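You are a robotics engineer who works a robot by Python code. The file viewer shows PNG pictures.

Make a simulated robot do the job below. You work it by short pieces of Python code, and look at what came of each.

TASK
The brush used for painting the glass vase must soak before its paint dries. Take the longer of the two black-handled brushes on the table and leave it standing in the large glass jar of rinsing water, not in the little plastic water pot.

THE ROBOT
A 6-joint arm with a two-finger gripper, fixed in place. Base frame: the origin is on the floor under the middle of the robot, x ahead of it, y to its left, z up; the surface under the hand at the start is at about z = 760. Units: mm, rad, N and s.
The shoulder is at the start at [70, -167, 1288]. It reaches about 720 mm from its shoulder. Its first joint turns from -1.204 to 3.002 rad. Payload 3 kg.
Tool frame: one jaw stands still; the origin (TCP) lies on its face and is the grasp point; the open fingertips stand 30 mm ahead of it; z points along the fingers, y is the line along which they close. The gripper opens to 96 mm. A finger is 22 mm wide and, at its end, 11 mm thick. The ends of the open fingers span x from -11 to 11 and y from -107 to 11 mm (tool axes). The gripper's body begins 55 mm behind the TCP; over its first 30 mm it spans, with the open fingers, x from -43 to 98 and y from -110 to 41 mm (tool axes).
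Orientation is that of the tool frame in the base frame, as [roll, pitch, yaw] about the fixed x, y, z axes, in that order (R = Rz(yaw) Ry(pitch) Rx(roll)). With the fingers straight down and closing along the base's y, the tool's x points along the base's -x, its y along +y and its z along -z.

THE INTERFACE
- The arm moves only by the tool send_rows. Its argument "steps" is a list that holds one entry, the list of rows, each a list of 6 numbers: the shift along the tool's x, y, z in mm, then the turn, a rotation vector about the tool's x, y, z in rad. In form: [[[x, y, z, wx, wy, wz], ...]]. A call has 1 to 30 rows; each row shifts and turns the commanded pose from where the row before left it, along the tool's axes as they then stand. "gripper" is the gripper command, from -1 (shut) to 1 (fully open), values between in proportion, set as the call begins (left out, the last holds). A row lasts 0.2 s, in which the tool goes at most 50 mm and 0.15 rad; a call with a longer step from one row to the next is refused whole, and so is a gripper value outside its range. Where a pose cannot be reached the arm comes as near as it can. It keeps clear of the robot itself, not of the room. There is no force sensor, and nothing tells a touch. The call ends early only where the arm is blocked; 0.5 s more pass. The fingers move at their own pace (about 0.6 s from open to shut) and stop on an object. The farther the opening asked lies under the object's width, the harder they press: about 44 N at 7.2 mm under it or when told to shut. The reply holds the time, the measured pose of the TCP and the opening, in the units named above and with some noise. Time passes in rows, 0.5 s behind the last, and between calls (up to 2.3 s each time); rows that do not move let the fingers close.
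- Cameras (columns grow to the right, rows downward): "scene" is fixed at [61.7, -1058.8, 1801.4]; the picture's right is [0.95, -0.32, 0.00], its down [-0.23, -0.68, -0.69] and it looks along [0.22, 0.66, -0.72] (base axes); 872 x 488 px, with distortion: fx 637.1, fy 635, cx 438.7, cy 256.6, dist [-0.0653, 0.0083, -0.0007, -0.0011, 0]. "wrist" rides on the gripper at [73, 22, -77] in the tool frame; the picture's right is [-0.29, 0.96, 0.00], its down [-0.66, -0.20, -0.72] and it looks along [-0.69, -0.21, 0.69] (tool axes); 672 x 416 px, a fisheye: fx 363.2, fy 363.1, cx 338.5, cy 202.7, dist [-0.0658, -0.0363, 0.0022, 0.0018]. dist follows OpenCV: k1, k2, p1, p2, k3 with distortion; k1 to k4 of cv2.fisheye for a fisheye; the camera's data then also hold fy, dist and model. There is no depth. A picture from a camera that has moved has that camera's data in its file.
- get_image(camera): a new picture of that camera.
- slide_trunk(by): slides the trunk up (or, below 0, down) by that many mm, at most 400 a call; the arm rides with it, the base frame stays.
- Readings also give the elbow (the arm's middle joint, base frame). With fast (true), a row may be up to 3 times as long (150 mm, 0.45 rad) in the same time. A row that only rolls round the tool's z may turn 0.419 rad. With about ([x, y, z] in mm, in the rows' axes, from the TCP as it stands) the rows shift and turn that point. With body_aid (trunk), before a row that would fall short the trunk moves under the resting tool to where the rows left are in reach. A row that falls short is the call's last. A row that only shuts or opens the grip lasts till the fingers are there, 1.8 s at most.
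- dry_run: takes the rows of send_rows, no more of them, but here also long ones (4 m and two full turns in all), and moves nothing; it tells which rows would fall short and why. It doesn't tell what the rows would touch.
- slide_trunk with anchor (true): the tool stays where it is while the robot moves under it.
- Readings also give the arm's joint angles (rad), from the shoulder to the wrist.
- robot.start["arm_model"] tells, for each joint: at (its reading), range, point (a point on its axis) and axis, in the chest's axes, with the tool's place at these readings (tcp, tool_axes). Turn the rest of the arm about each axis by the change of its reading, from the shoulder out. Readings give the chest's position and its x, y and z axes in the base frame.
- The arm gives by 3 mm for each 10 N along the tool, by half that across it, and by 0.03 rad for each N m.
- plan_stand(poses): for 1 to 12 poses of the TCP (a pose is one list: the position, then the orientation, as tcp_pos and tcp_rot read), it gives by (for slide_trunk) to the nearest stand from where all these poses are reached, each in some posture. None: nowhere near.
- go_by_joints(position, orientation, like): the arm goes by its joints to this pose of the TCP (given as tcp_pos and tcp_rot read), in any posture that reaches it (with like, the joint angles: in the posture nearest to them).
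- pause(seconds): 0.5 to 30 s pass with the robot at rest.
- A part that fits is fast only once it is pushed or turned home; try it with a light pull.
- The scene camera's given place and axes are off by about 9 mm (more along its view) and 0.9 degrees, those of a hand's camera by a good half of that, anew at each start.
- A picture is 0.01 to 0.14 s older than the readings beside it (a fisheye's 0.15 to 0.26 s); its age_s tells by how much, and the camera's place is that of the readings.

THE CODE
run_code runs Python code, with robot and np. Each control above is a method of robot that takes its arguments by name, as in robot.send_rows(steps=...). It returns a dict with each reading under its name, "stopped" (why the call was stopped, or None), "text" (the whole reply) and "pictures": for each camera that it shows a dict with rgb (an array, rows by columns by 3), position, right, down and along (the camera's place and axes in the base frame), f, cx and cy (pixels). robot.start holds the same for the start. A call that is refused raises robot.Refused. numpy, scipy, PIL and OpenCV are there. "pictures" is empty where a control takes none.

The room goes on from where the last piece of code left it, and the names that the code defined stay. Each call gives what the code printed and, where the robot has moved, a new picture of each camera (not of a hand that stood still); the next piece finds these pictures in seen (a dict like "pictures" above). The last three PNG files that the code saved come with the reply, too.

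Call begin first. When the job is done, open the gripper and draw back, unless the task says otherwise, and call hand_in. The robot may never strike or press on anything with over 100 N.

Request:
begin()

```text
The code runs in /workdir/runs/start0.
time: 0.0
tcp_pos: [465.0, -178.5, 967.2]
tcp_rot: [-3.141, -0.001, -3.14]
grip_width: 96.0
joint angles: [0.489, -0.154, 0.0, 1.52, -0.15, -2.011, 0.009]
elbow: [216.4, -126.7, 1074.1]
trunk travel left (down, up): [-865.0, 75.0]
chest position: [0.8, -1.2, 1287.5]
chest axes: [[1.0, 0.0, -0.0009], [0.0, 1.0, 0.0013], [0.0009, -0.0013, 1.0]]
at 0 s; pictures: scene, wrist
```

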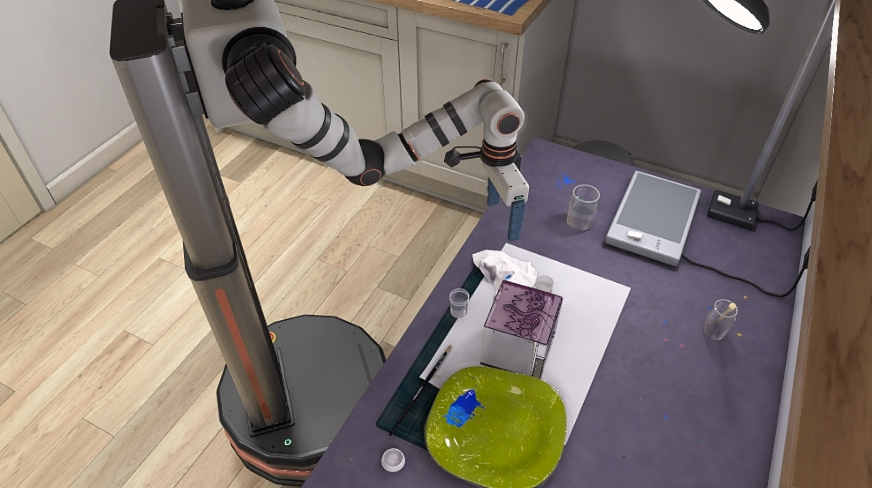

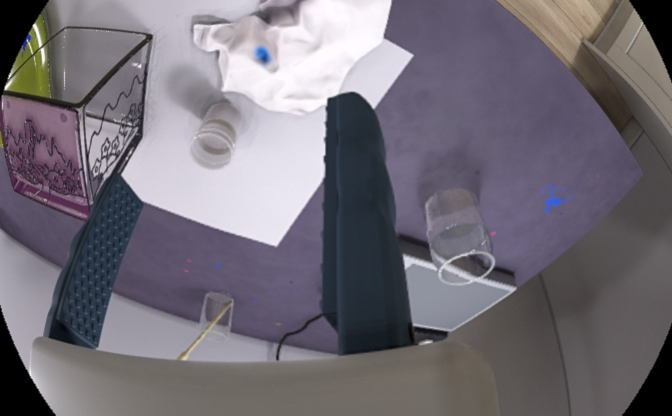

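```python
import cv2, os
from PIL import Image
print(robot.start.keys())
print(robot.start['text'])
print(robot.start['arm_model'])
for k,v in robot.start['pictures'].items():
    print(k,{a:b for a,b in v.items() if a!='rgb'})
s=robot.start['pictures']['scene']['rgb']
def crop(img,x0,y0,x1,y1,sc,name):
    c=img[y0:y1,x0:x1]
    c=cv2.resize(c,None,fx=sc,fy=sc,interpolation=cv2.INTER_CUBIC)
    Image.fromarray(c).save(name)
crop(s,360,230,620,488,4,'a.png')
crop(s,520,130,820,380,4,'b.png')
print(os.getcwd())
```

```text
dict_keys(['stopped', 'text', 'time', 'tcp_pos', 'tcp_rot', 'grip_width', 'joint angles', 'elbow', 'trunk travel left (down, up)', 'chest position', 'chest axes', 'pictures', 'arm_model'])
time: 0.0
tcp_pos: [465.0, -178.5, 967.2]
tcp_rot: [-3.141, -0.001, -3.14]
grip_width: 96.0
joint angles: [0.489, -0.154, 0.0, 1.52, -0.15, -2.011, 0.009]
elbow: [216.4, -126.7, 1074.1]
trunk travel left (down, up): [-865.0, 75.0]
chest position: [0.8, -1.2, 1287.5]
chest axes: [[1.0, 0.0, -0.0009], [0.0, 1.0, 0.0013], [0.0009, -0.0013, 1.0]]
{'at': [0.48852, -0.15376, 0.0, 1.52088, -0.1508, -2.0101, 0.00855], 'range': [[-1.15192, 2.96706], [-0.40143, 2.56563], [0.0, 0.0], [0.03491, 2.51327], [-2.86234, 2.86234], [-2.00713, 2.00713], [-3.00197, 3.00197]], 'point': [[68.9, -101.0, 0.2], [68.9, -165.3, 0.3], [105.5, -153.3, -68.5], [215.1, -125.4, -215.8], [302.4, -120.5, -204.9], [463.7, -176.0, -129.0], [463.8, -176.1, -184.0]], 'axis': [[0.0, -1.0, 0.0013], [-0.8826, -0.0006, -0.47], [0.0, 0.0, 0.0], [0.072, -0.9884, -0.1339], [0.9047, 0.0082, 0.4259], [0.0081, -1.0, 0.002], [0.0008, -0.002, -1.0]], 'slides': [False, False, False, False, False, False, False], 'tcp': [463.9, -176.4, -319.0], 'tool_axes': [[-1.0, 0.0004, -0.0008], [0.0004, 1.0, -0.002], [0.0008, -0.002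, -1.0]]}
scene {'position': array([   61.7, -1058.8,  1801.4]), 'right': array([ 0.9475, -0.3198,  0.    ]), 'down': array([-0.2302, -0.6819, -0.6943]), 'along': array([ 0.2221,  0.6578, -0.7197]), 'f': 637.1, 'cx': 438.7, 'cy': 256.6, 'fy': 635.0, 'dist': array([-0.0653,  0.0083, -0.0007, -0.0011,  0.    ]), 'model': 'radial', 'age_s': 0.107}
wrist {'position': array([ 393.3, -156.4, 1044.6]), 'right': array([2.948e-01, 9.555e-01, 1.000e-04]), 'down': array([ 0.6613, -0.204 ,  0.7219]), 'along': array([ 0.6898, -0.2127, -0.692 ]), 'f': 363.2, 'cx': 338.5, 'cy': 202.7, 'fy': 363.1, 'dist': array([-0.0658, -0.0363,  0.0022,  0.0018]), 'model': 'fisheye', 'age_s': 0.204}
/workdir/runs/start0
at 0 s; pictures: a.png, b.png
```

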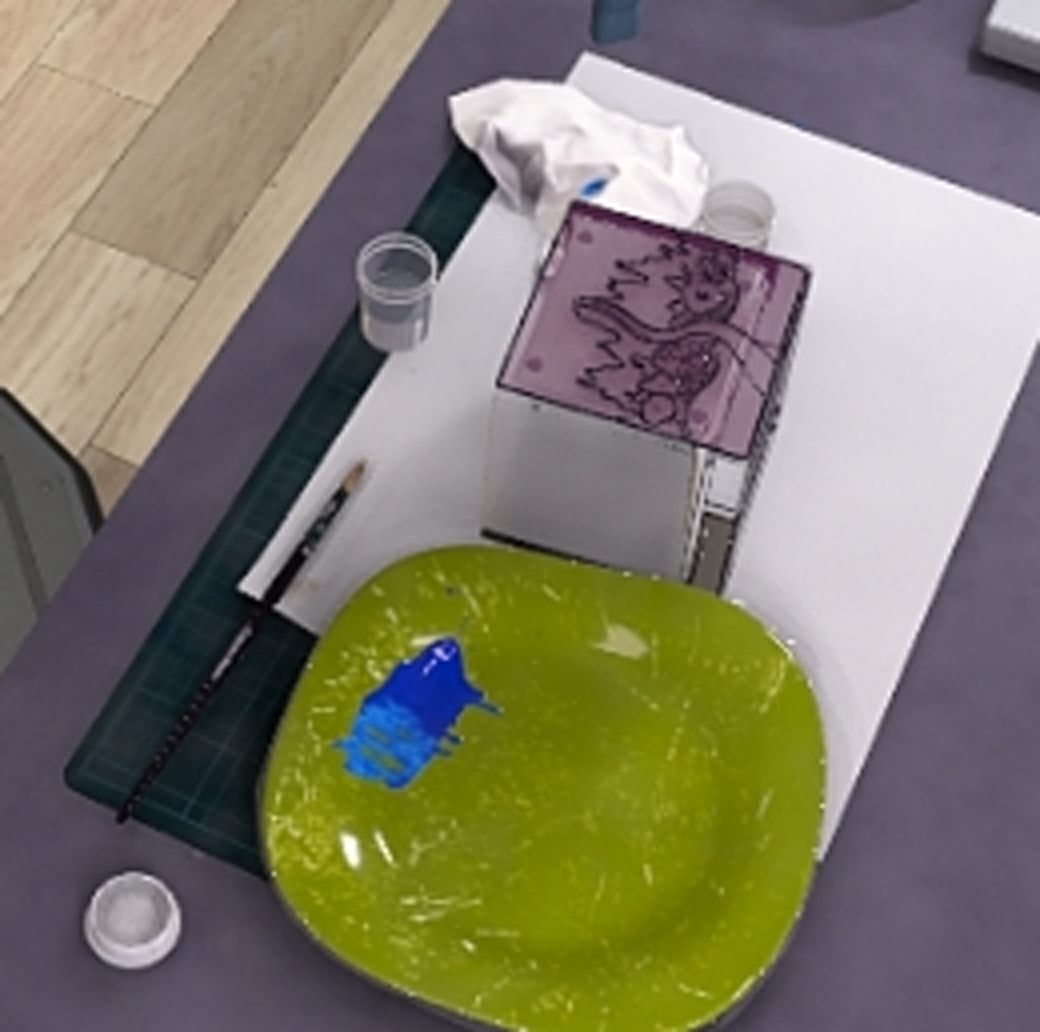

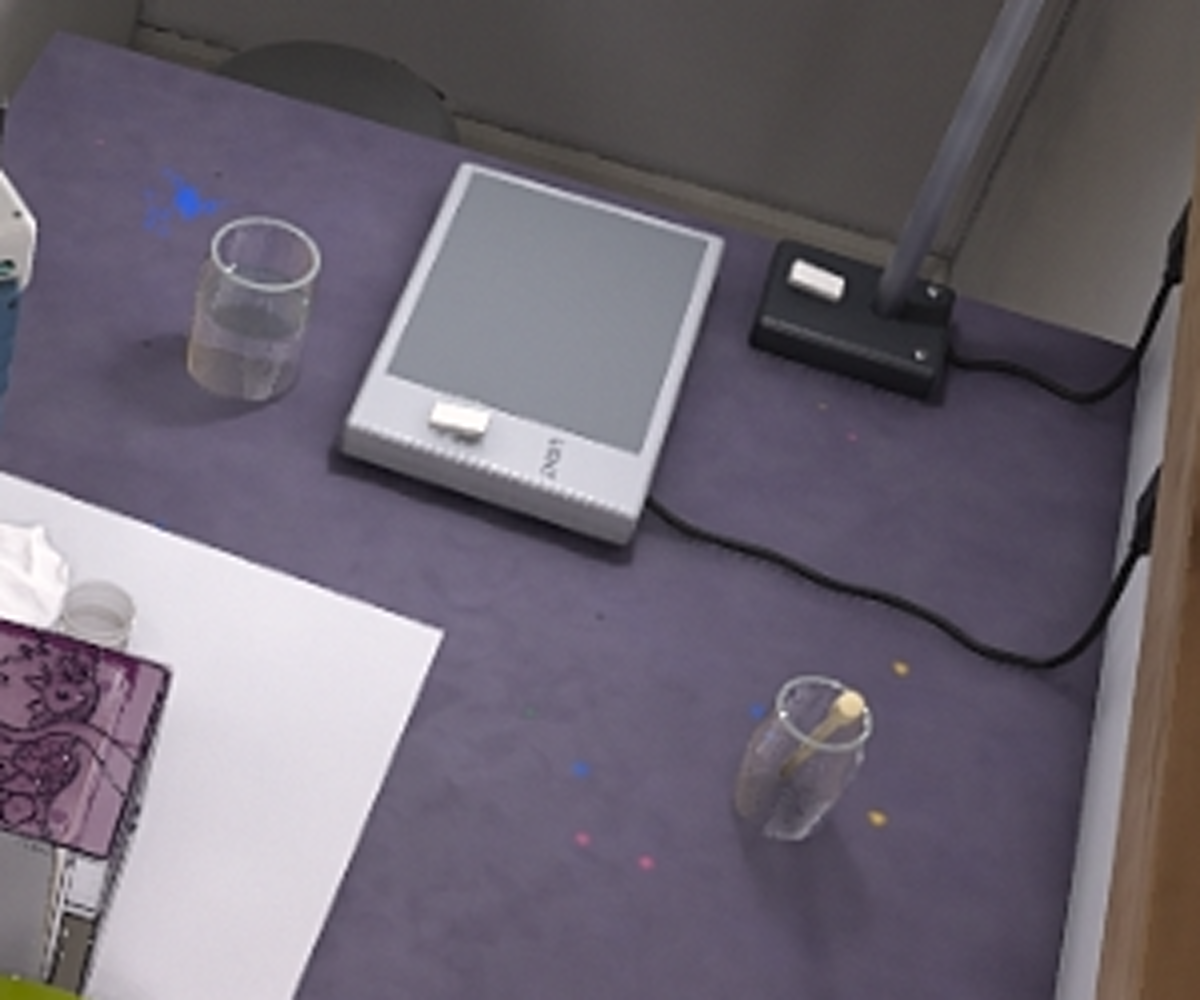

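```python
from scipy.spatial.transform import Rotation as Rot
def ray(cam,u,v):
    K=np.array([[cam['f'],0,cam['cx']],[0,cam['fy'],cam['cy']],[0,0,1.]])
    p=np.array([[[u,v]]],float)
    if cam['model']=='fisheye':
        q=cv2.fisheye.undistortPoints(p,K,np.array(cam['dist'],float).reshape(4,1))[0,0]
    else:
        q=cv2.undistortPoints(p,K,np.array(cam['dist'],float))[0,0]
    d=q[0]*np.array(cam['right'])+q[1]*np.array(cam['down'])+np.array(cam['along'])
    return np.array(cam['position'],float),d/np.linalg.norm(d)
def onz(cam,u,v,z):
    o,d=ray(cam,u,v); return o+d*(z-o[2])/d[2]
def proj(cam,P):
    P=np.atleast_2d(np.array(P,float))-cam['position']
    X=np.stack([P@cam['right'],P@cam['down'],P@cam['along']],1)
    K=np.array([[cam['f'],0,cam['cx']],[0,cam['fy'],cam['cy']],[0,0,1.]])
    if cam['model']=='fisheye':
        r=np.hypot(X[:,0],X[:,1]); th=np.arctan2(r,X[:,2]); k=cam['dist']
        td=th*(1+k[0]*th**2+k[1]*th**4+k[2]*th**6+k[3]*th**8)
        return np.stack([K[0,0]*td*X[:,0]/r+K[0,2],K[1,1]*td*X[:,1]/r+K[1,2]],1)
    return cv2.projectPoints(X,np.zeros(3),np.zeros(3),K,np.array(cam['dist'],float))[0][:,0]
def tri(obs):
    A=np.zeros((3,3));b=np.zeros(3)
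    rs=[ray(*o) for o in obs]
    for o,d in rs:
        M=np.eye(3)-np.outer(d,d);A+=M;b+=M@o
    P=np.linalg.solve(A,b)
    return P,[round(float(np.linalg.norm(np.cross(P-o,d))),1) for o,d in rs]
np.set_printoptions(precision=1,suppress=True)
S0=robot.start['pictures']['scene'];W0=robot.start['pictures']['wrist']
for n,(u,v,z) in dict(tip=(450.5,345,765),end=(390,435.5,765),jarbase=(581,221,760),glass=(716,331,760),pot=(459,311,760),lid=(393,461,765),plate=(496,425,780),papercorner=(630.5,288,761),pc2=(506,243,761),pc3=(419.5,377,761)).items():
    print(n,onz(S0,u,v,z))
print('jar rim',tri([(S0,586,193.5),(W0,466,267)]))
print('paper corner',tri([(S0,630.5,288),(W0,277,246)]))
print('paper corner2',tri([(S0,506,243),(W0,413,56)]))
print('blue',tri([(S0,567,180),(W0,553,203)]))
crop(W0['rgb'],0,0,672,416,2,'a.png')
```

```text
tip [ 325.2 -352.1  765. ]
end [ 156.8 -505.7  765. ]
jarbase [ 746.5 -103.4  760. ]
glass [ 857.8 -493.8  760. ]
pot [ 372.5 -271.5  760. ]
lid [ 148.4 -554.6  765. ]
plate [ 339.9 -554.3  780. ]
papercorner [ 748.5 -332.2  761. ]
pc2 [ 544.7 -116.2  761. ]
pc3 [ 244.6 -401.8  761. ]
jar rim (array([ 736.3, -113.2,  847.1]), [8.2, 8.2])
paper corner (array([ 735.3, -342.3,  767.1]), [8.0, 8.0])
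paper corner2 (array([ 528. , -131.5,  774. ]), [9.7, 9.7])
blue (array([781.4,  42.6, 754.3]), [8.7, 8.7])
at 0 s; pictures: a.png
```

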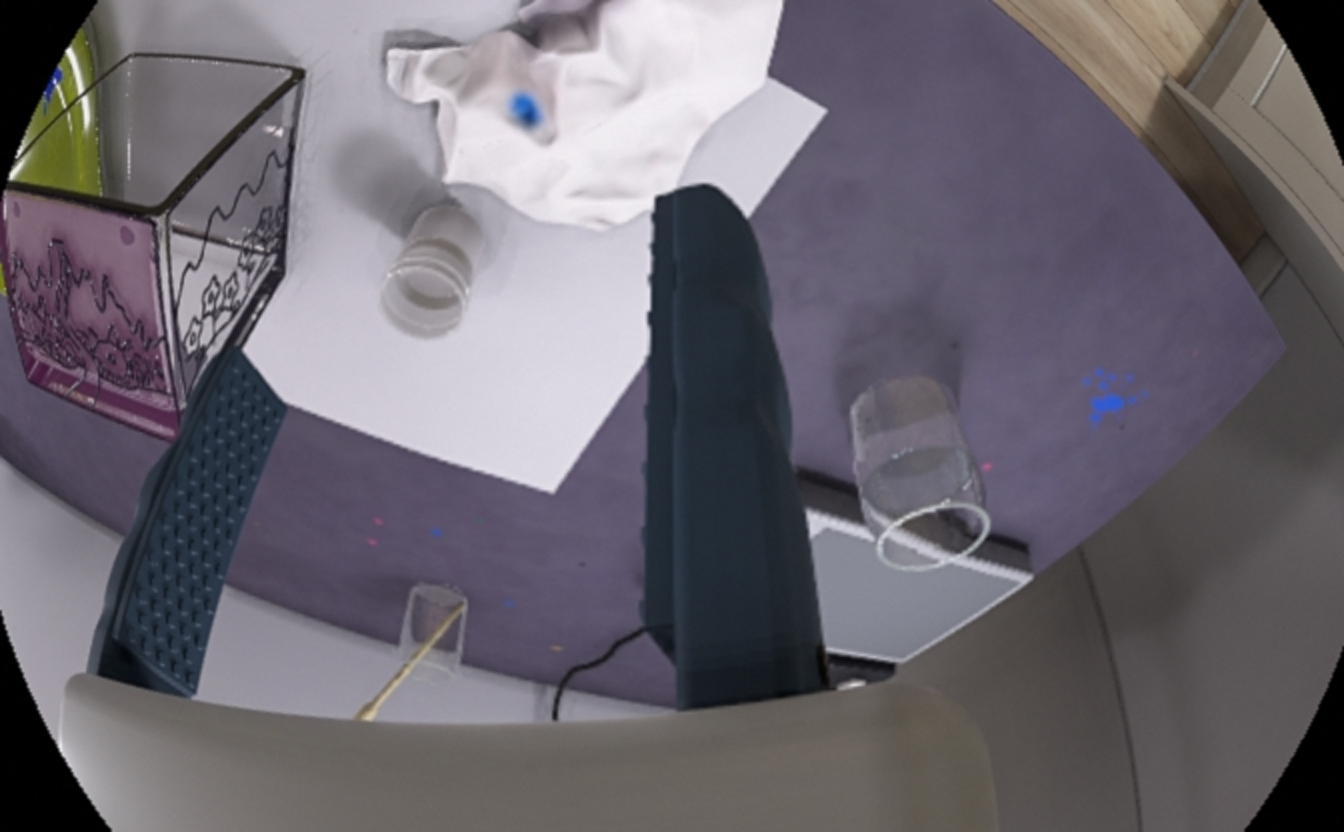

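```python
def Rm(rpy): return Rot.from_euler('xyz',rpy).as_matrix()
def rpy(R): return Rot.from_matrix(R).as_euler('xyz')
state={'p':np.array(robot.start['tcp_pos'],float),'R':Rm(robot.start['tcp_rot']),'last':robot.start}
def upd(r):
    state['p']=np.array(r['tcp_pos'],float);state['R']=Rm(r['tcp_rot']);state['last']=r
def mkrows(p0,R0,p1,R1,step=30,astep=0.1):
    p1=np.array(p1,float)
    rv=Rot.from_matrix(R0.T@R1).as_rotvec()
    n=int(max(1,np.ceil(np.linalg.norm(p1-p0)/step),np.ceil(np.linalg.norm(rv)/astep)))
    rows=[];R=R0.copy();dR=Rot.from_rotvec(rv/n).as_matrix()
    for i in range(n):
        rows.append([float(x) for x in list(R.T@((p1-p0)/n))+list(rv/n)]);R=R@dR
    return rows
def show(r):
    print('t',r['time'],'pos',r['tcp_pos'],'rot',r['tcp_rot'],'grip',r['grip_width'],'q',r['joint angles'],'elbow',r['elbow'],'trunk',r.get('trunk travel left (down, up)'),'stopped',r['stopped'])
def dry(p1,R1=None,step=45,astep=0.14):
    R1=state['R'] if R1 is None else R1
    rows=mkrows(state['p'],state['R'],p1,R1,step,astep)
    r=robot.dry_run(steps=[rows[:30]]);print(r['text']);return r
def goto(p1,R1=None,step=30,astep=0.1,gripper=None,**kw):
    R1=state['R'] if R1 is None else R1
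    rows=mkrows(state['p'],state['R'],p1,R1,step,astep)
    for i in range(0,len(rows),30):
        a=dict(steps=[rows[i:i+30]],**kw)
        if gripper is not None:a['gripper']=gripper
        r=robot.send_rows(**a);upd(r)
        if r['stopped']: print(r['text']);break
    show(r);return r
Rd=np.diag([-1.,1,-1])
def Rz(d): return Rot.from_euler('z',d,degrees=True).as_matrix()
def Rx(d): return Rot.from_euler('x',d,degrees=True).as_matrix()
def Ry(d): return Rot.from_euler('y',d,degrees=True).as_matrix()
def snap(c):
    return robot.get_image(camera=c)['pictures'][c]
for yaw in (-45,-90):
    print(yaw);dry([320,-290,980],Rz(yaw)@Rd)
```

```text
-45
would fall short: row 1, 2, 3, 4, 5, 6 (row 1: joint 5 at its end (1 is at the shoulder); short by 29.0 mm and 0.122 rad; another posture of the arm reaches the last pose; with body_aid the robot looks for a place from which the rows are in reach)
-90
would fall short: row 1, 2, 3, 4, 5, 6, 7, 8, 10 (row 1: joint 5 at its end (1 is at the shoulder); short by 13.0 mm and 0.105 rad; another posture of the arm reaches the last pose; with body_aid the robot looks for a place from which the rows are in reach)
at 0 s; pictures: scene, wrist
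```

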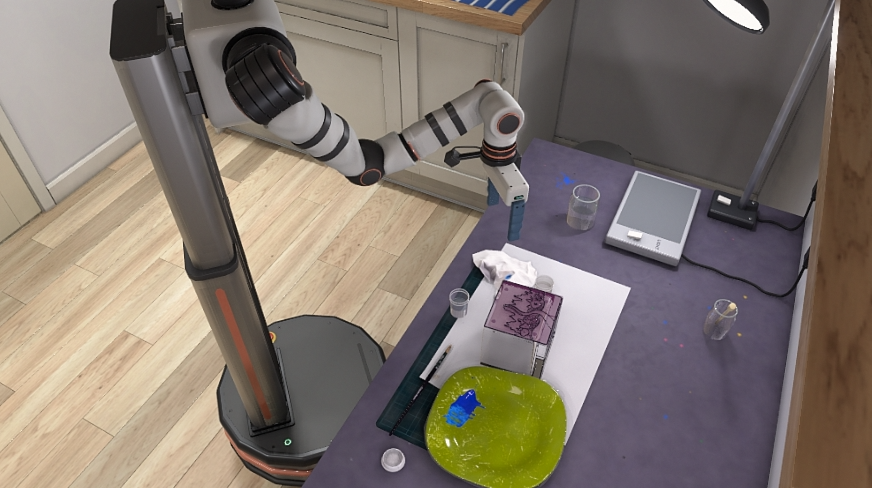

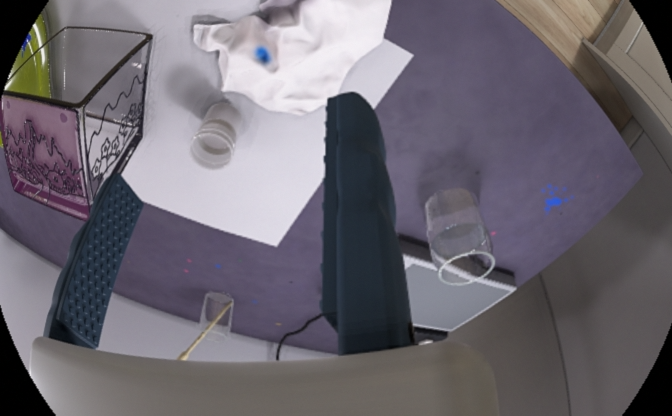

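```python
from scipy.optimize import least_squares
AM=robot.start['arm_model']
q0=np.array(AM['at']);AX=np.array(AM['axis']);PT=np.array(AM['point']);RNG=np.array(AM['range'])
TA=np.array(AM['tool_axes']).T
def chest(r=None):
    r=r or state['last']
    return np.array(r['chest position'],float),np.array(r['chest axes'],float).T
def fk(q,cz=None,pts=False):
    R=np.eye(3);t=np.zeros(3);P=[]
    for i in range(7):
        P.append(R@PT[i]+t)
        if i==2: continue
        Ri=Rot.from_rotvec(AX[i]/np.linalg.norm(AX[i])*(q[i]-q0[i])).as_matrix()
        t=t+R@(PT[i]-Ri@PT[i]);R=R@Ri
    cp,cR=chest()
    if cz is not None: cp=cp.copy();cp[2]=cz
    p=cp+cR@(R@np.array(AM['tcp'])+t);Rt=cR@R@TA
    if pts: return p,Rt,np.array([cp+cR@x for x in P])
    return p,Rt
IDX=[0,1,3,4,5,6]
def ik(p,R,qs,cz=None):
    def f(x):
        q=np.zeros(7);q[IDX]=x
        a,b=fk(q,cz)
        return np.r_[a-p,200*Rot.from_matrix(b@R.T).as_rotvec()]
    lo=RNG[IDX,0];hi=RNG[IDX,1]
    s=least_squares(f,np.clip(np.array(qs)[IDX],lo+1e-4,hi-1e-4),bounds=(lo,hi),max_nfev=60)
    q=np.zeros(7);q[IDX]=s.x
    return q,np.linalg.norm(s.fun)
def allik(p,R,cz=None,n=20):
    rs=np.random.RandomState(0);out=[]
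    for i in range(n):
        q,e=ik(np.array(p,float),R,rs.uniform(RNG[:,0],RNG[:,1]),cz)
        if e<1 and not any(np.abs(q-o).max()<0.05 for o in out): out.append(q)
    return out
np.set_printoptions(precision=2,suppress=True)
print(fk(q0,pts=True))
for p,yaw in (([465,-178,967],0),([320,-290,980],-90),([240,-430,900],-45),([240,-430,790],-45),([240,-430,790],45),([240,-430,790],135),([240,-430,790],-135)):
  for cz in (1287,1360):
    print(p,yaw,cz)
    for q in allik(p,Rz(yaw)@Rd,cz): print('   ',q,fk(q,cz,True)[2][3])
```

```text
(array([ 464.41, -177.19,  967.85]), array([[-1.,  0., -0.],
       [ 0.,  1., -0.],
       [ 0., -0., -1.]]), array([[  69.7 , -102.2 , 1287.51],
       [  69.7 , -166.5 , 1287.52],
       [ 106.24, -154.41, 1218.71],
       [ 215.71, -126.32, 1071.34],
       [ 303.02, -121.43, 1082.17],
       [ 464.38, -177.03, 1157.85],
       [ 464.43, -177.06, 1102.85]]))
[465, -178, 967] 0 1287
    [ 0.49 -0.15  0.    1.52 -0.15 -2.01  0.01] [ 216.01 -127.16 1070.89]
[465, -178, 967] 0 1360
    [ 0.42 -0.13  0.    1.34 -0.12 -1.76  0.03] [ 201.55 -132.39 1133.93]
[320, -290, 980] -90 1287
    [-0.13  1.14  0.    1.94 -2.02  1.6  -1.24] [  82.89 -405.1  1174.93]
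    [-0.74  2.09  0.    1.91 -1.39  0.71 -1.11] [ 176.94 -394.95 1364.34]
    [-0.18  0.78  0.    2.31  0.82 -1.92  2.1 ] [  63.43 -350.32 1097.72]
    [-0.65  1.88  0.    2.36  1.24 -0.93  2.57] [ 139.37 -416.85 1333.25]
[320, -290, 980] -90 1360
    [-0.17  0.89  0.    1.8  -2.26  1.55 -1.39] [  69.5  -371.3  1193.52]
    [-1.12  2.32  0.    1.76 -1.2   0.34 -1.15] [ 243.54 -357.98 1412.8 ]
    [-0.19  0.44  0.    2.08  0.45 -1.85  1.79] [  52.9  -279.29 1121.98]
    [-1.08  2.2   0.    2.17  0.96 -0.48  2.93] [ 219.68 -378.1  1409.04]
[240, -430, 900] -45 1287
[240, -430, 900] -45 1360
    [-0.56  1.14  0.    1.34 -1.85  0.93 -2.62] [  34.8  -405.27 1253.07]
    [-0.64  1.04  0.    1.76  0.94 -1.03  0.98] [  12.67 -393.5  1238.02]
[240, -430, 790] -45 1287
    [-0.41  0.96  0.    1.19 -1.99  0.97 -2.74] [  34.66 -381.49 1137.96]
    [-0.47  0.81  0.    1.59  0.8  -1.12  0.8 ] [  12.69 -355.87 1112.22]
[240, -430, 790] -45 1360
    [-0.19  0.55  0.    1.14  0.65 -1.02  0.52] [  54.72 -304.15 1135.31]
[240, -430, 790] 45 1287
    [-0.41  0.96  0.    1.19 -1.99  0.97  1.97] [  34.63 -381.5  1137.99]
    [-0.47  0.81  0.    1.59  0.8  -1.12 -0.77] [  12.66 -355.89 1112.25]
[240, -430, 790] 45 1360
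    [-0.14  0.71  0.    0.75 -2.14  0.87  1.69] [  69.46 -337.87 1159.27]
    [-0.19  0.55  0.    1.14  0.65 -1.02 -1.05] [  54.67 -304.16 1135.32]
[240, -430, 790] 135 1287
    [-0.41  0.96  0.    1.19 -1.99  0.97  0.4 ] [  34.63 -381.51 1138.  ]
    [-0.47  0.81  0.    1.59  0.8  -1.12 -2.34] [  12.66 -355.9  1112.27]
[240, -430, 790] 135 1360
    [-0.14  0.71  0.    0.75 -2.14  0.87  0.12] [  69.47 -337.87 1159.28]
    [-0.19  0.55  0.    1.14  0.65 -1.02 -2.62] [  54.68 -304.17 1135.33]
[240, -430, 790] -135 1287
    [-0.41  0.96  0.    1.19 -1.99  0.97 -1.17] [  34.66 -381.49 1137.97]
    [-0.47  0.81  0.    1.59  0.8  -1.12  2.37] [  12.7  -355.89 1112.24]
[240, -430, 790] -135 1360
    [-0.14  0.71  0.    0.75 -2.14  0.87 -1.46] [  69.52 -337.87 1159.27]
    [-0.19  0.55  0.    1.14  0.65 -1.02  2.09] [  54.73 -304.17 1135.32]
at 0 s; pictures: none, as the robot has not moved
```

```python
r=robot.slide_trunk(by=70);upd(r);show(r)
for p,yaw in (([330,-300,990],-90),([330,-300,990],-45),([300,-330,960],-80)):
    print(p,yaw);dry(p,Rz(yaw)@Rd)
```

```text
t 1.4 pos [465.3, -178.5, 1036.5] rot [3.14, -0.001, -3.14] grip 96.0 q [0.487, -0.152, 0.0, 1.52, -0.147, -2.009, 0.009] elbow [215.0, -127.4, 1138.2] trunk [-935.0, 5.0] stopped None
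[330, -300, 990] -90
would fall short: row 1, 3 (row 1: joint 5 at its end (1 is at the shoulder); short by 8.0 mm and 0.07 rad; another posture of the arm reaches the last pose; with body_aid the robot looks for a place from which the rows are in reach)
[330, -300, 990] -45
would fall short: row 1, 2, 4 (row 1: joint 5 at its end (1 is at the shoulder); short by 21.0 mm and 0.087 rad; another posture of the arm reaches the last pose; with body_aid the robot looks for a place from which the rows are in reach)
[300, -330, 960] -80
would fall short: row 1 (row 1: joint 5 at its end (1 is at the shoulder); short by 12.0 mm and 0.07 rad; another posture of the arm reaches the last pose; with body_aid the robot looks for a place from which the rows are in reach)
at 1 s; pictures: scene, wrist
```

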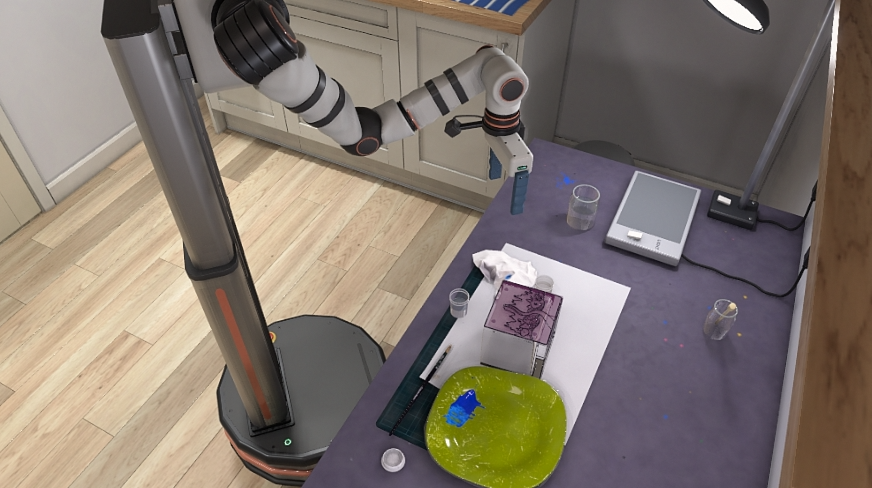

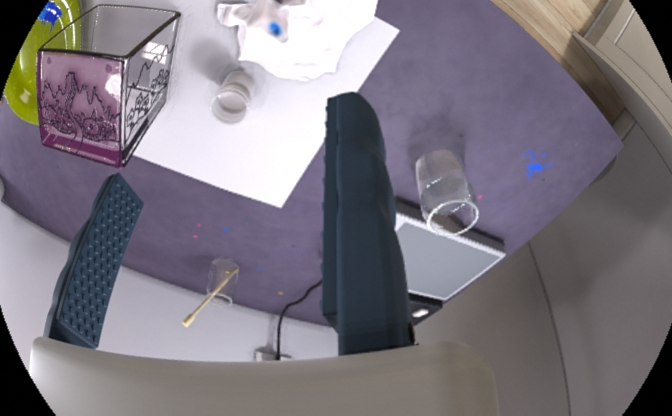

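```python
W1=seen['wrist'];S1=seen['scene']
print('vase corner',tri([(W0,81,106),(W1,124,57)]), tri([(W0,81,106),(W1,124,57),(S0,503,281)]))
print('paper',tri([(W0,277,246),(W1,281,207)]),tri([(W0,413,56),(W1,400,31)]))
print('jar rim',tri([(W0,466,267),(W1,453,217)]))
r=goto([465,-178,975],Rd)
dry([320,-300,965],Rz(-80)@Rd)
```

```text
vase corner (array([ 420.03, -340.37,  879.87]), [1.5, 1.5]) (array([ 424.41, -330.64,  892.99]), [5.9, 7.2, 12.5])
paper (array([ 724.72, -342.63,  765.78]), [0.8, 0.8]) (array([ 521.04, -131.18,  766.06]), [0.1, 0.1])
jar rim (array([ 717.58, -118.92,  850.  ]), [0.0, 0.0])
t 3.2 pos [463.7, -178.0, 976.0] rot [3.14, -0.001, -3.14] grip 96.0 q [0.421, -0.143, 0.0, 1.386, -0.133, -1.81, 0.028] elbow [201.4, -132.2, 1135.0] trunk [-935.0, 5.0] stopped None
every row is in reach
at 3 s; pictures: scene, wrist
```

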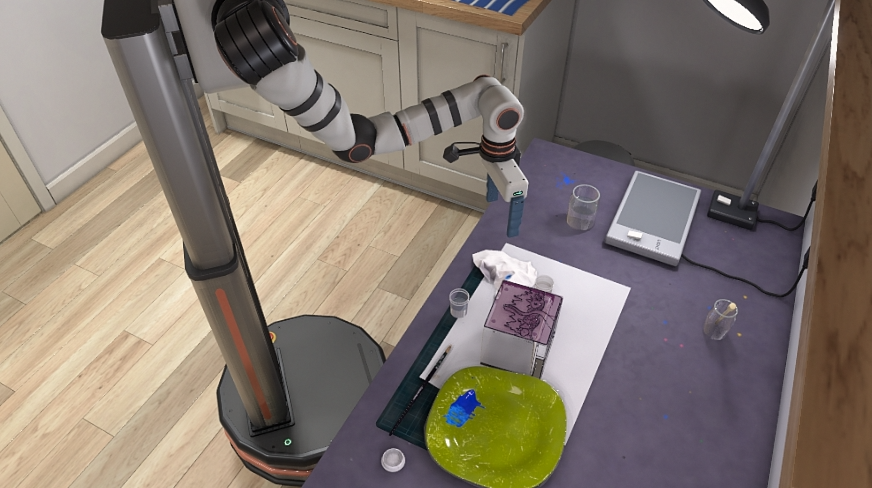

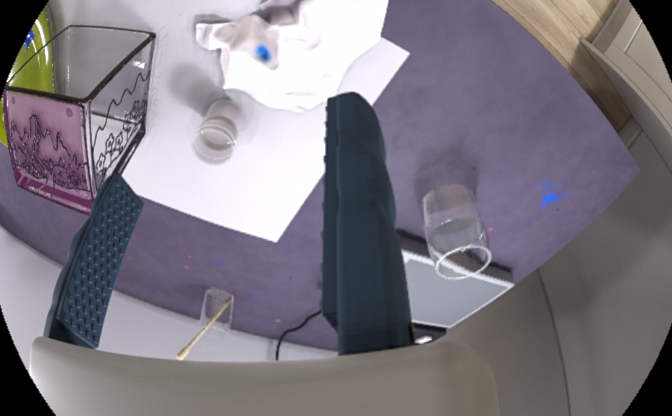

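```python
W2=seen['wrist']
r=goto([320,-300,965],Rz(-80)@Rd)
robot.pause(seconds=0.5)
W3=snap('wrist')
def big(cam,name='a.png',sc=2,flip=True):
    im=cv2.resize(cam['rgb'],None,fx=sc,fy=sc,interpolation=cv2.INTER_CUBIC)
    Image.fromarray(im).save(name)
big(W3)
```

```text
t 7.1 pos [318.9, -300.1, 965.5] rot [3.136, 0.002, 1.743] grip 96.0 q [-0.201, 0.459, 0.0, 2.042, 0.457, -1.789, 1.604] elbow [50.0, -281.7, 1122.6] trunk [-935.0, 5.0] stopped None
at 8 s; pictures: scene, wrist, a.png
```

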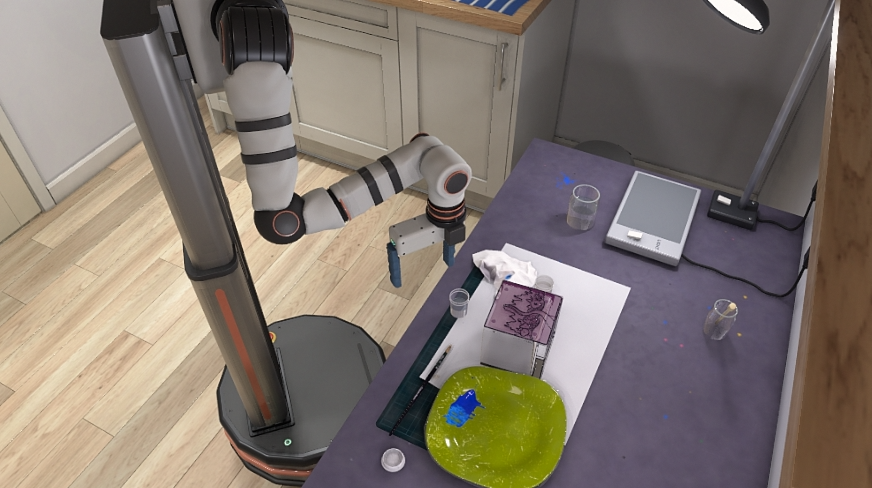

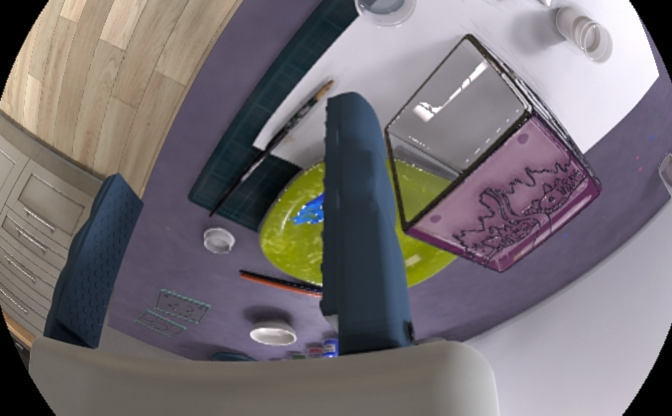

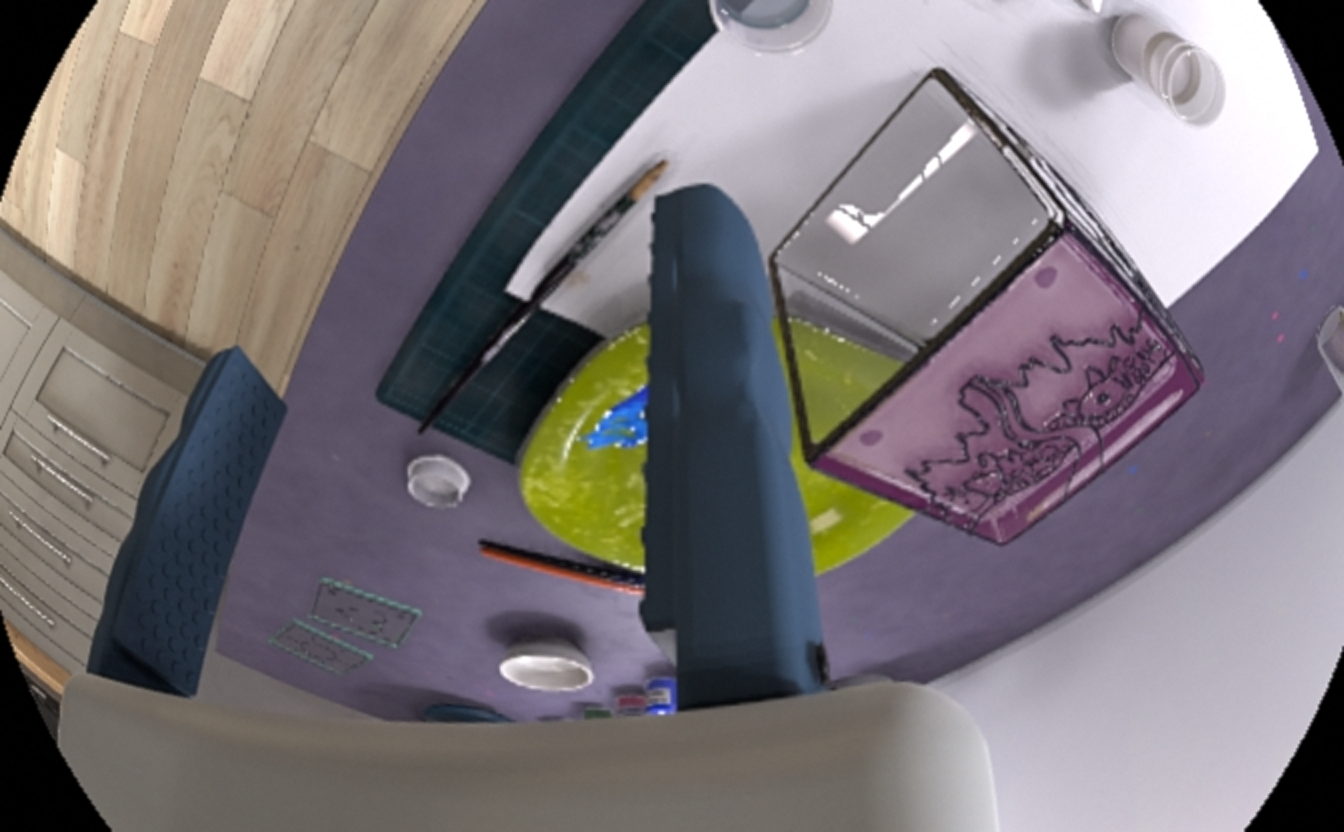

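```python
print(onz(W3,240,271,768),onz(W3,320,288,768))
print('tip',onz(W3,333.5,80,768),'end',onz(W3,210,216,768))
dry([330,-500,950],Rz(-65)@Rd)
```

```text
[ 135.77 -634.44  768.  ] [ 243.87 -691.7   768.  ]
tip [ 308.72 -362.38  768.  ] end [ 138.35 -514.02  768.  ]
every row is in reach
at 8 s; pictures: scene, wrist
```

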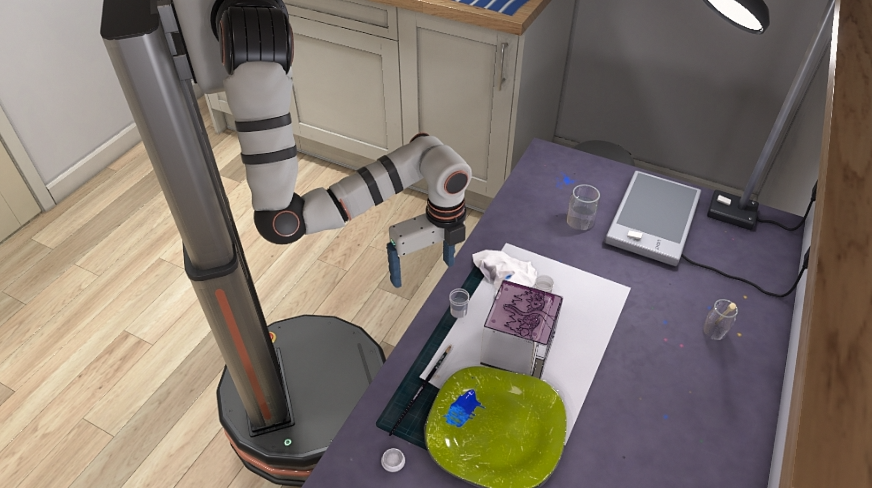

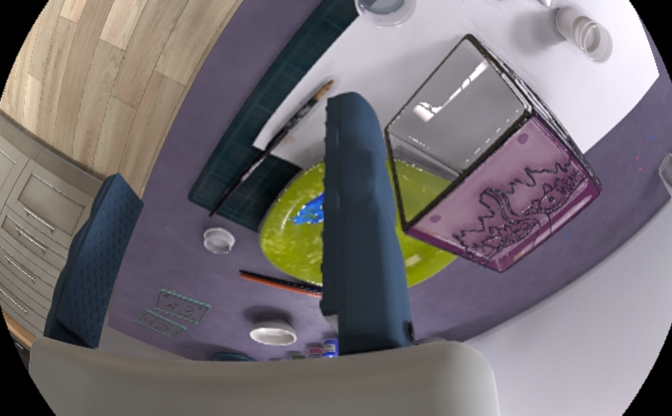

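```python
d=dry([270,-620,960],Rz(-85)@Rd)
if 'every row' in d['text']:
    r=goto([270,-620,960],Rz(-85)@Rd)
    robot.pause(seconds=0.5)
    W4=snap('wrist');big(W4)
```

```text
every row is in reach
t 10.6 pos [272.7, -621.5, 959.2] rot [-3.14, -0.001, 1.654] grip 96.0 q [0.478, 0.949, 0.0, 0.473, 0.841, -1.316, 0.642] elbow [166.7, -378.6, 1235.5] trunk [-935.0, 5.0] stopped None
at 11 s; pictures: scene, wrist, a.png
```

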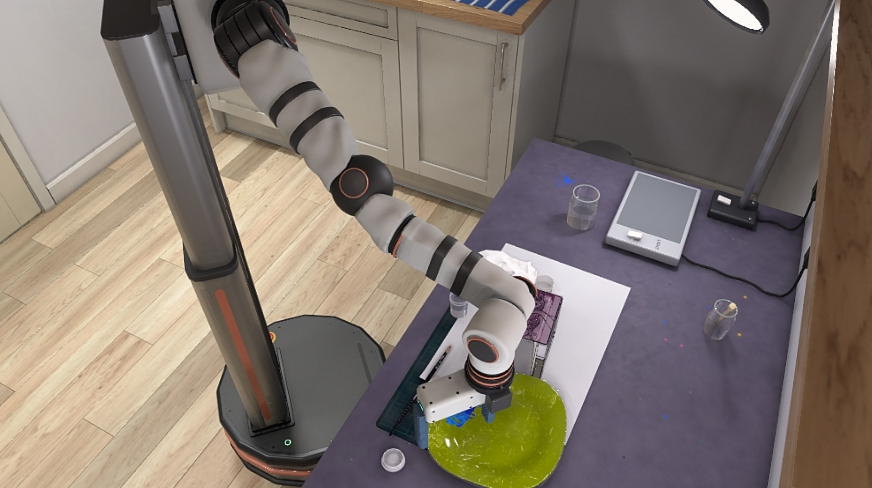

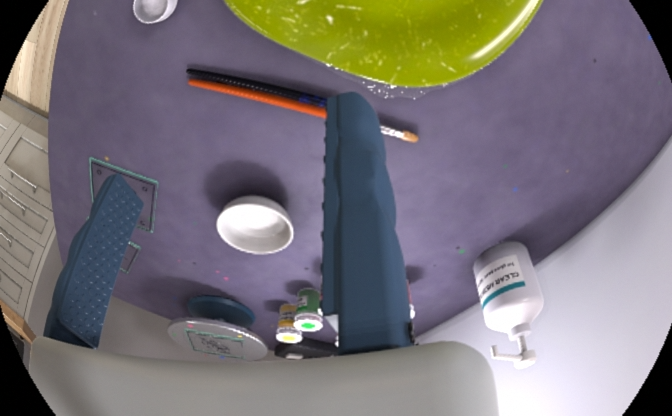

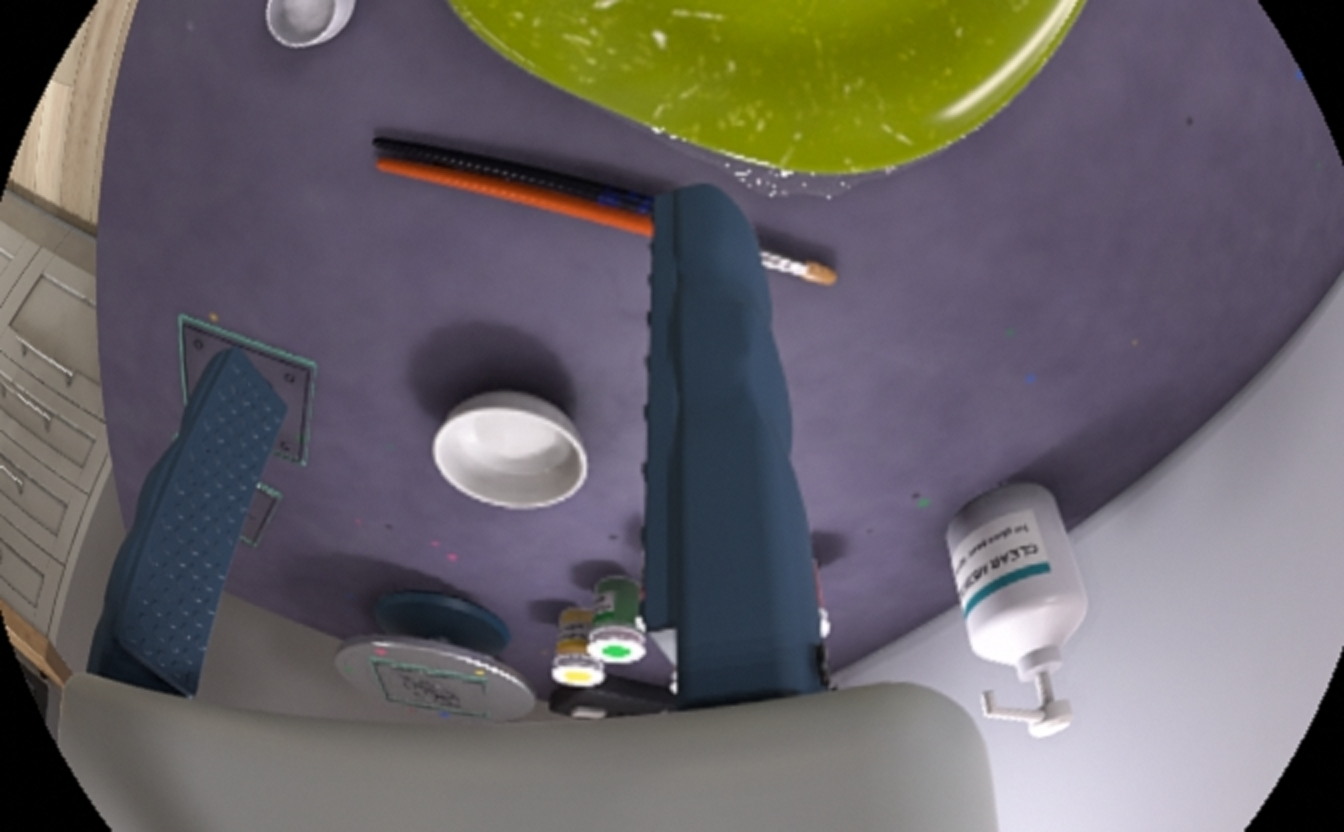

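```python
a=onz(W4,187,71,768);b=onz(W4,418,139,768);print(a,b,np.linalg.norm(a-b))
Rt=Rx(-14)@Rz(-85)@Rd
print(Rt[:,2])
d=dry([272,-630,955],Rt)
if 'every row' in d['text']:
    r=goto([272,-630,955],Rt)
    robot.pause(seconds=0.5)
    W5=snap('wrist');big(W5)
```

```text
[ 137.82 -633.4   768.  ] [ 320.02 -752.38  768.  ] 217.60325754670666
[ 0.   -0.24 -0.97]
every row is in reach
t 12.9 pos [269.6, -628.6, 956.0] rot [-3.116, 0.246, 1.664] grip 96.0 q [-0.099, 1.051, 0.0, 1.063, 0.904, -1.138, 1.11] elbow [86.3, -394.2, 1225.9] trunk [-935.0, 5.0] stopped None
at 13 s; pictures: scene, wrist, a.png
```

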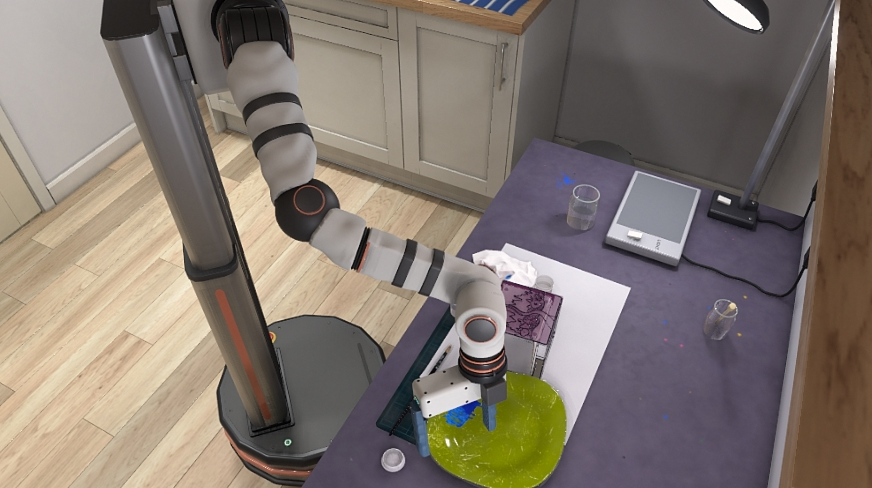

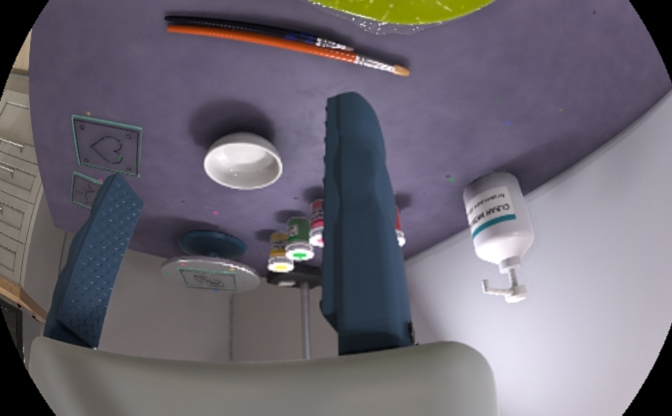

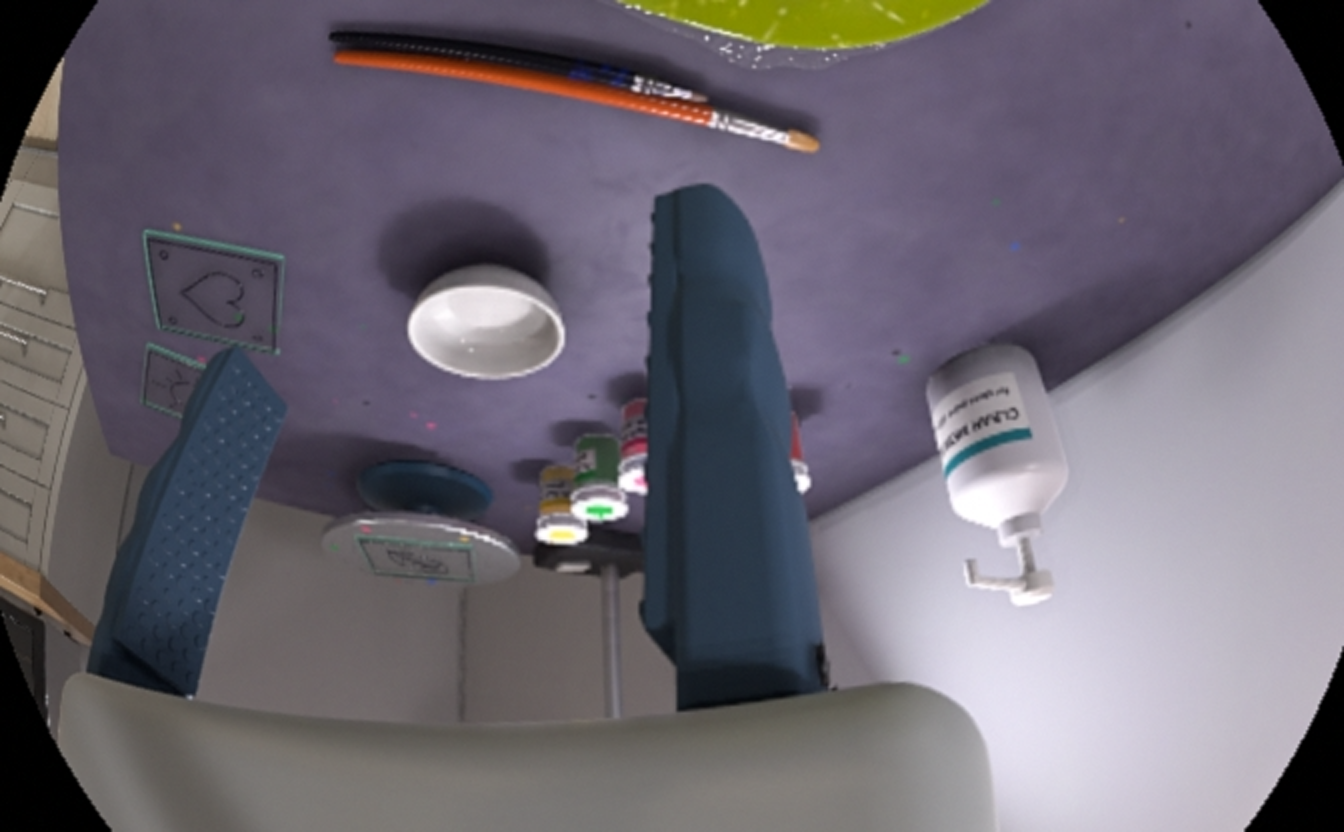

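```python
a=onz(W5,165,18,768);b=onz(W5,354,49,768);print(a,b,np.linalg.norm(a-b))
a=onz(W5,167,29,768);b=onz(W5,410,73,768);print('orange',a,b,np.linalg.norm(a-b))
print(tri([(W5,165,18),(W4,187,71),(W3,239.5,270.5)]))
d=dry([250,-400,950],Rz(-85)@Rd)
if 'every row' in d['text']:
    r=goto([250,-400,950],Rz(-85)@Rd)
    robot.pause(seconds=0.5)
    W6=snap('wrist');big(W6)
```

```text
[ 138.59 -631.21  768.  ] [ 275.41 -714.37  768.  ] 160.11001198545088
orange [ 135.03 -642.38  768.  ] [ 319.75 -750.46  768.  ] 214.02181364112693
(array([ 137.08, -632.56,  767.61]), [1.4, 1.1, 1.5])
would fall short: row 3, 4, 5, 6 (row 3: the arm can't take that pose from this posture; short by 31.0 mm and 0.035 rad; the last pose is in reach with the trunk moved by -500.0 mm; with body_aid the robot looks for a place from which the rows are in reach)
at 13 s; pictures: scene, wrist
```

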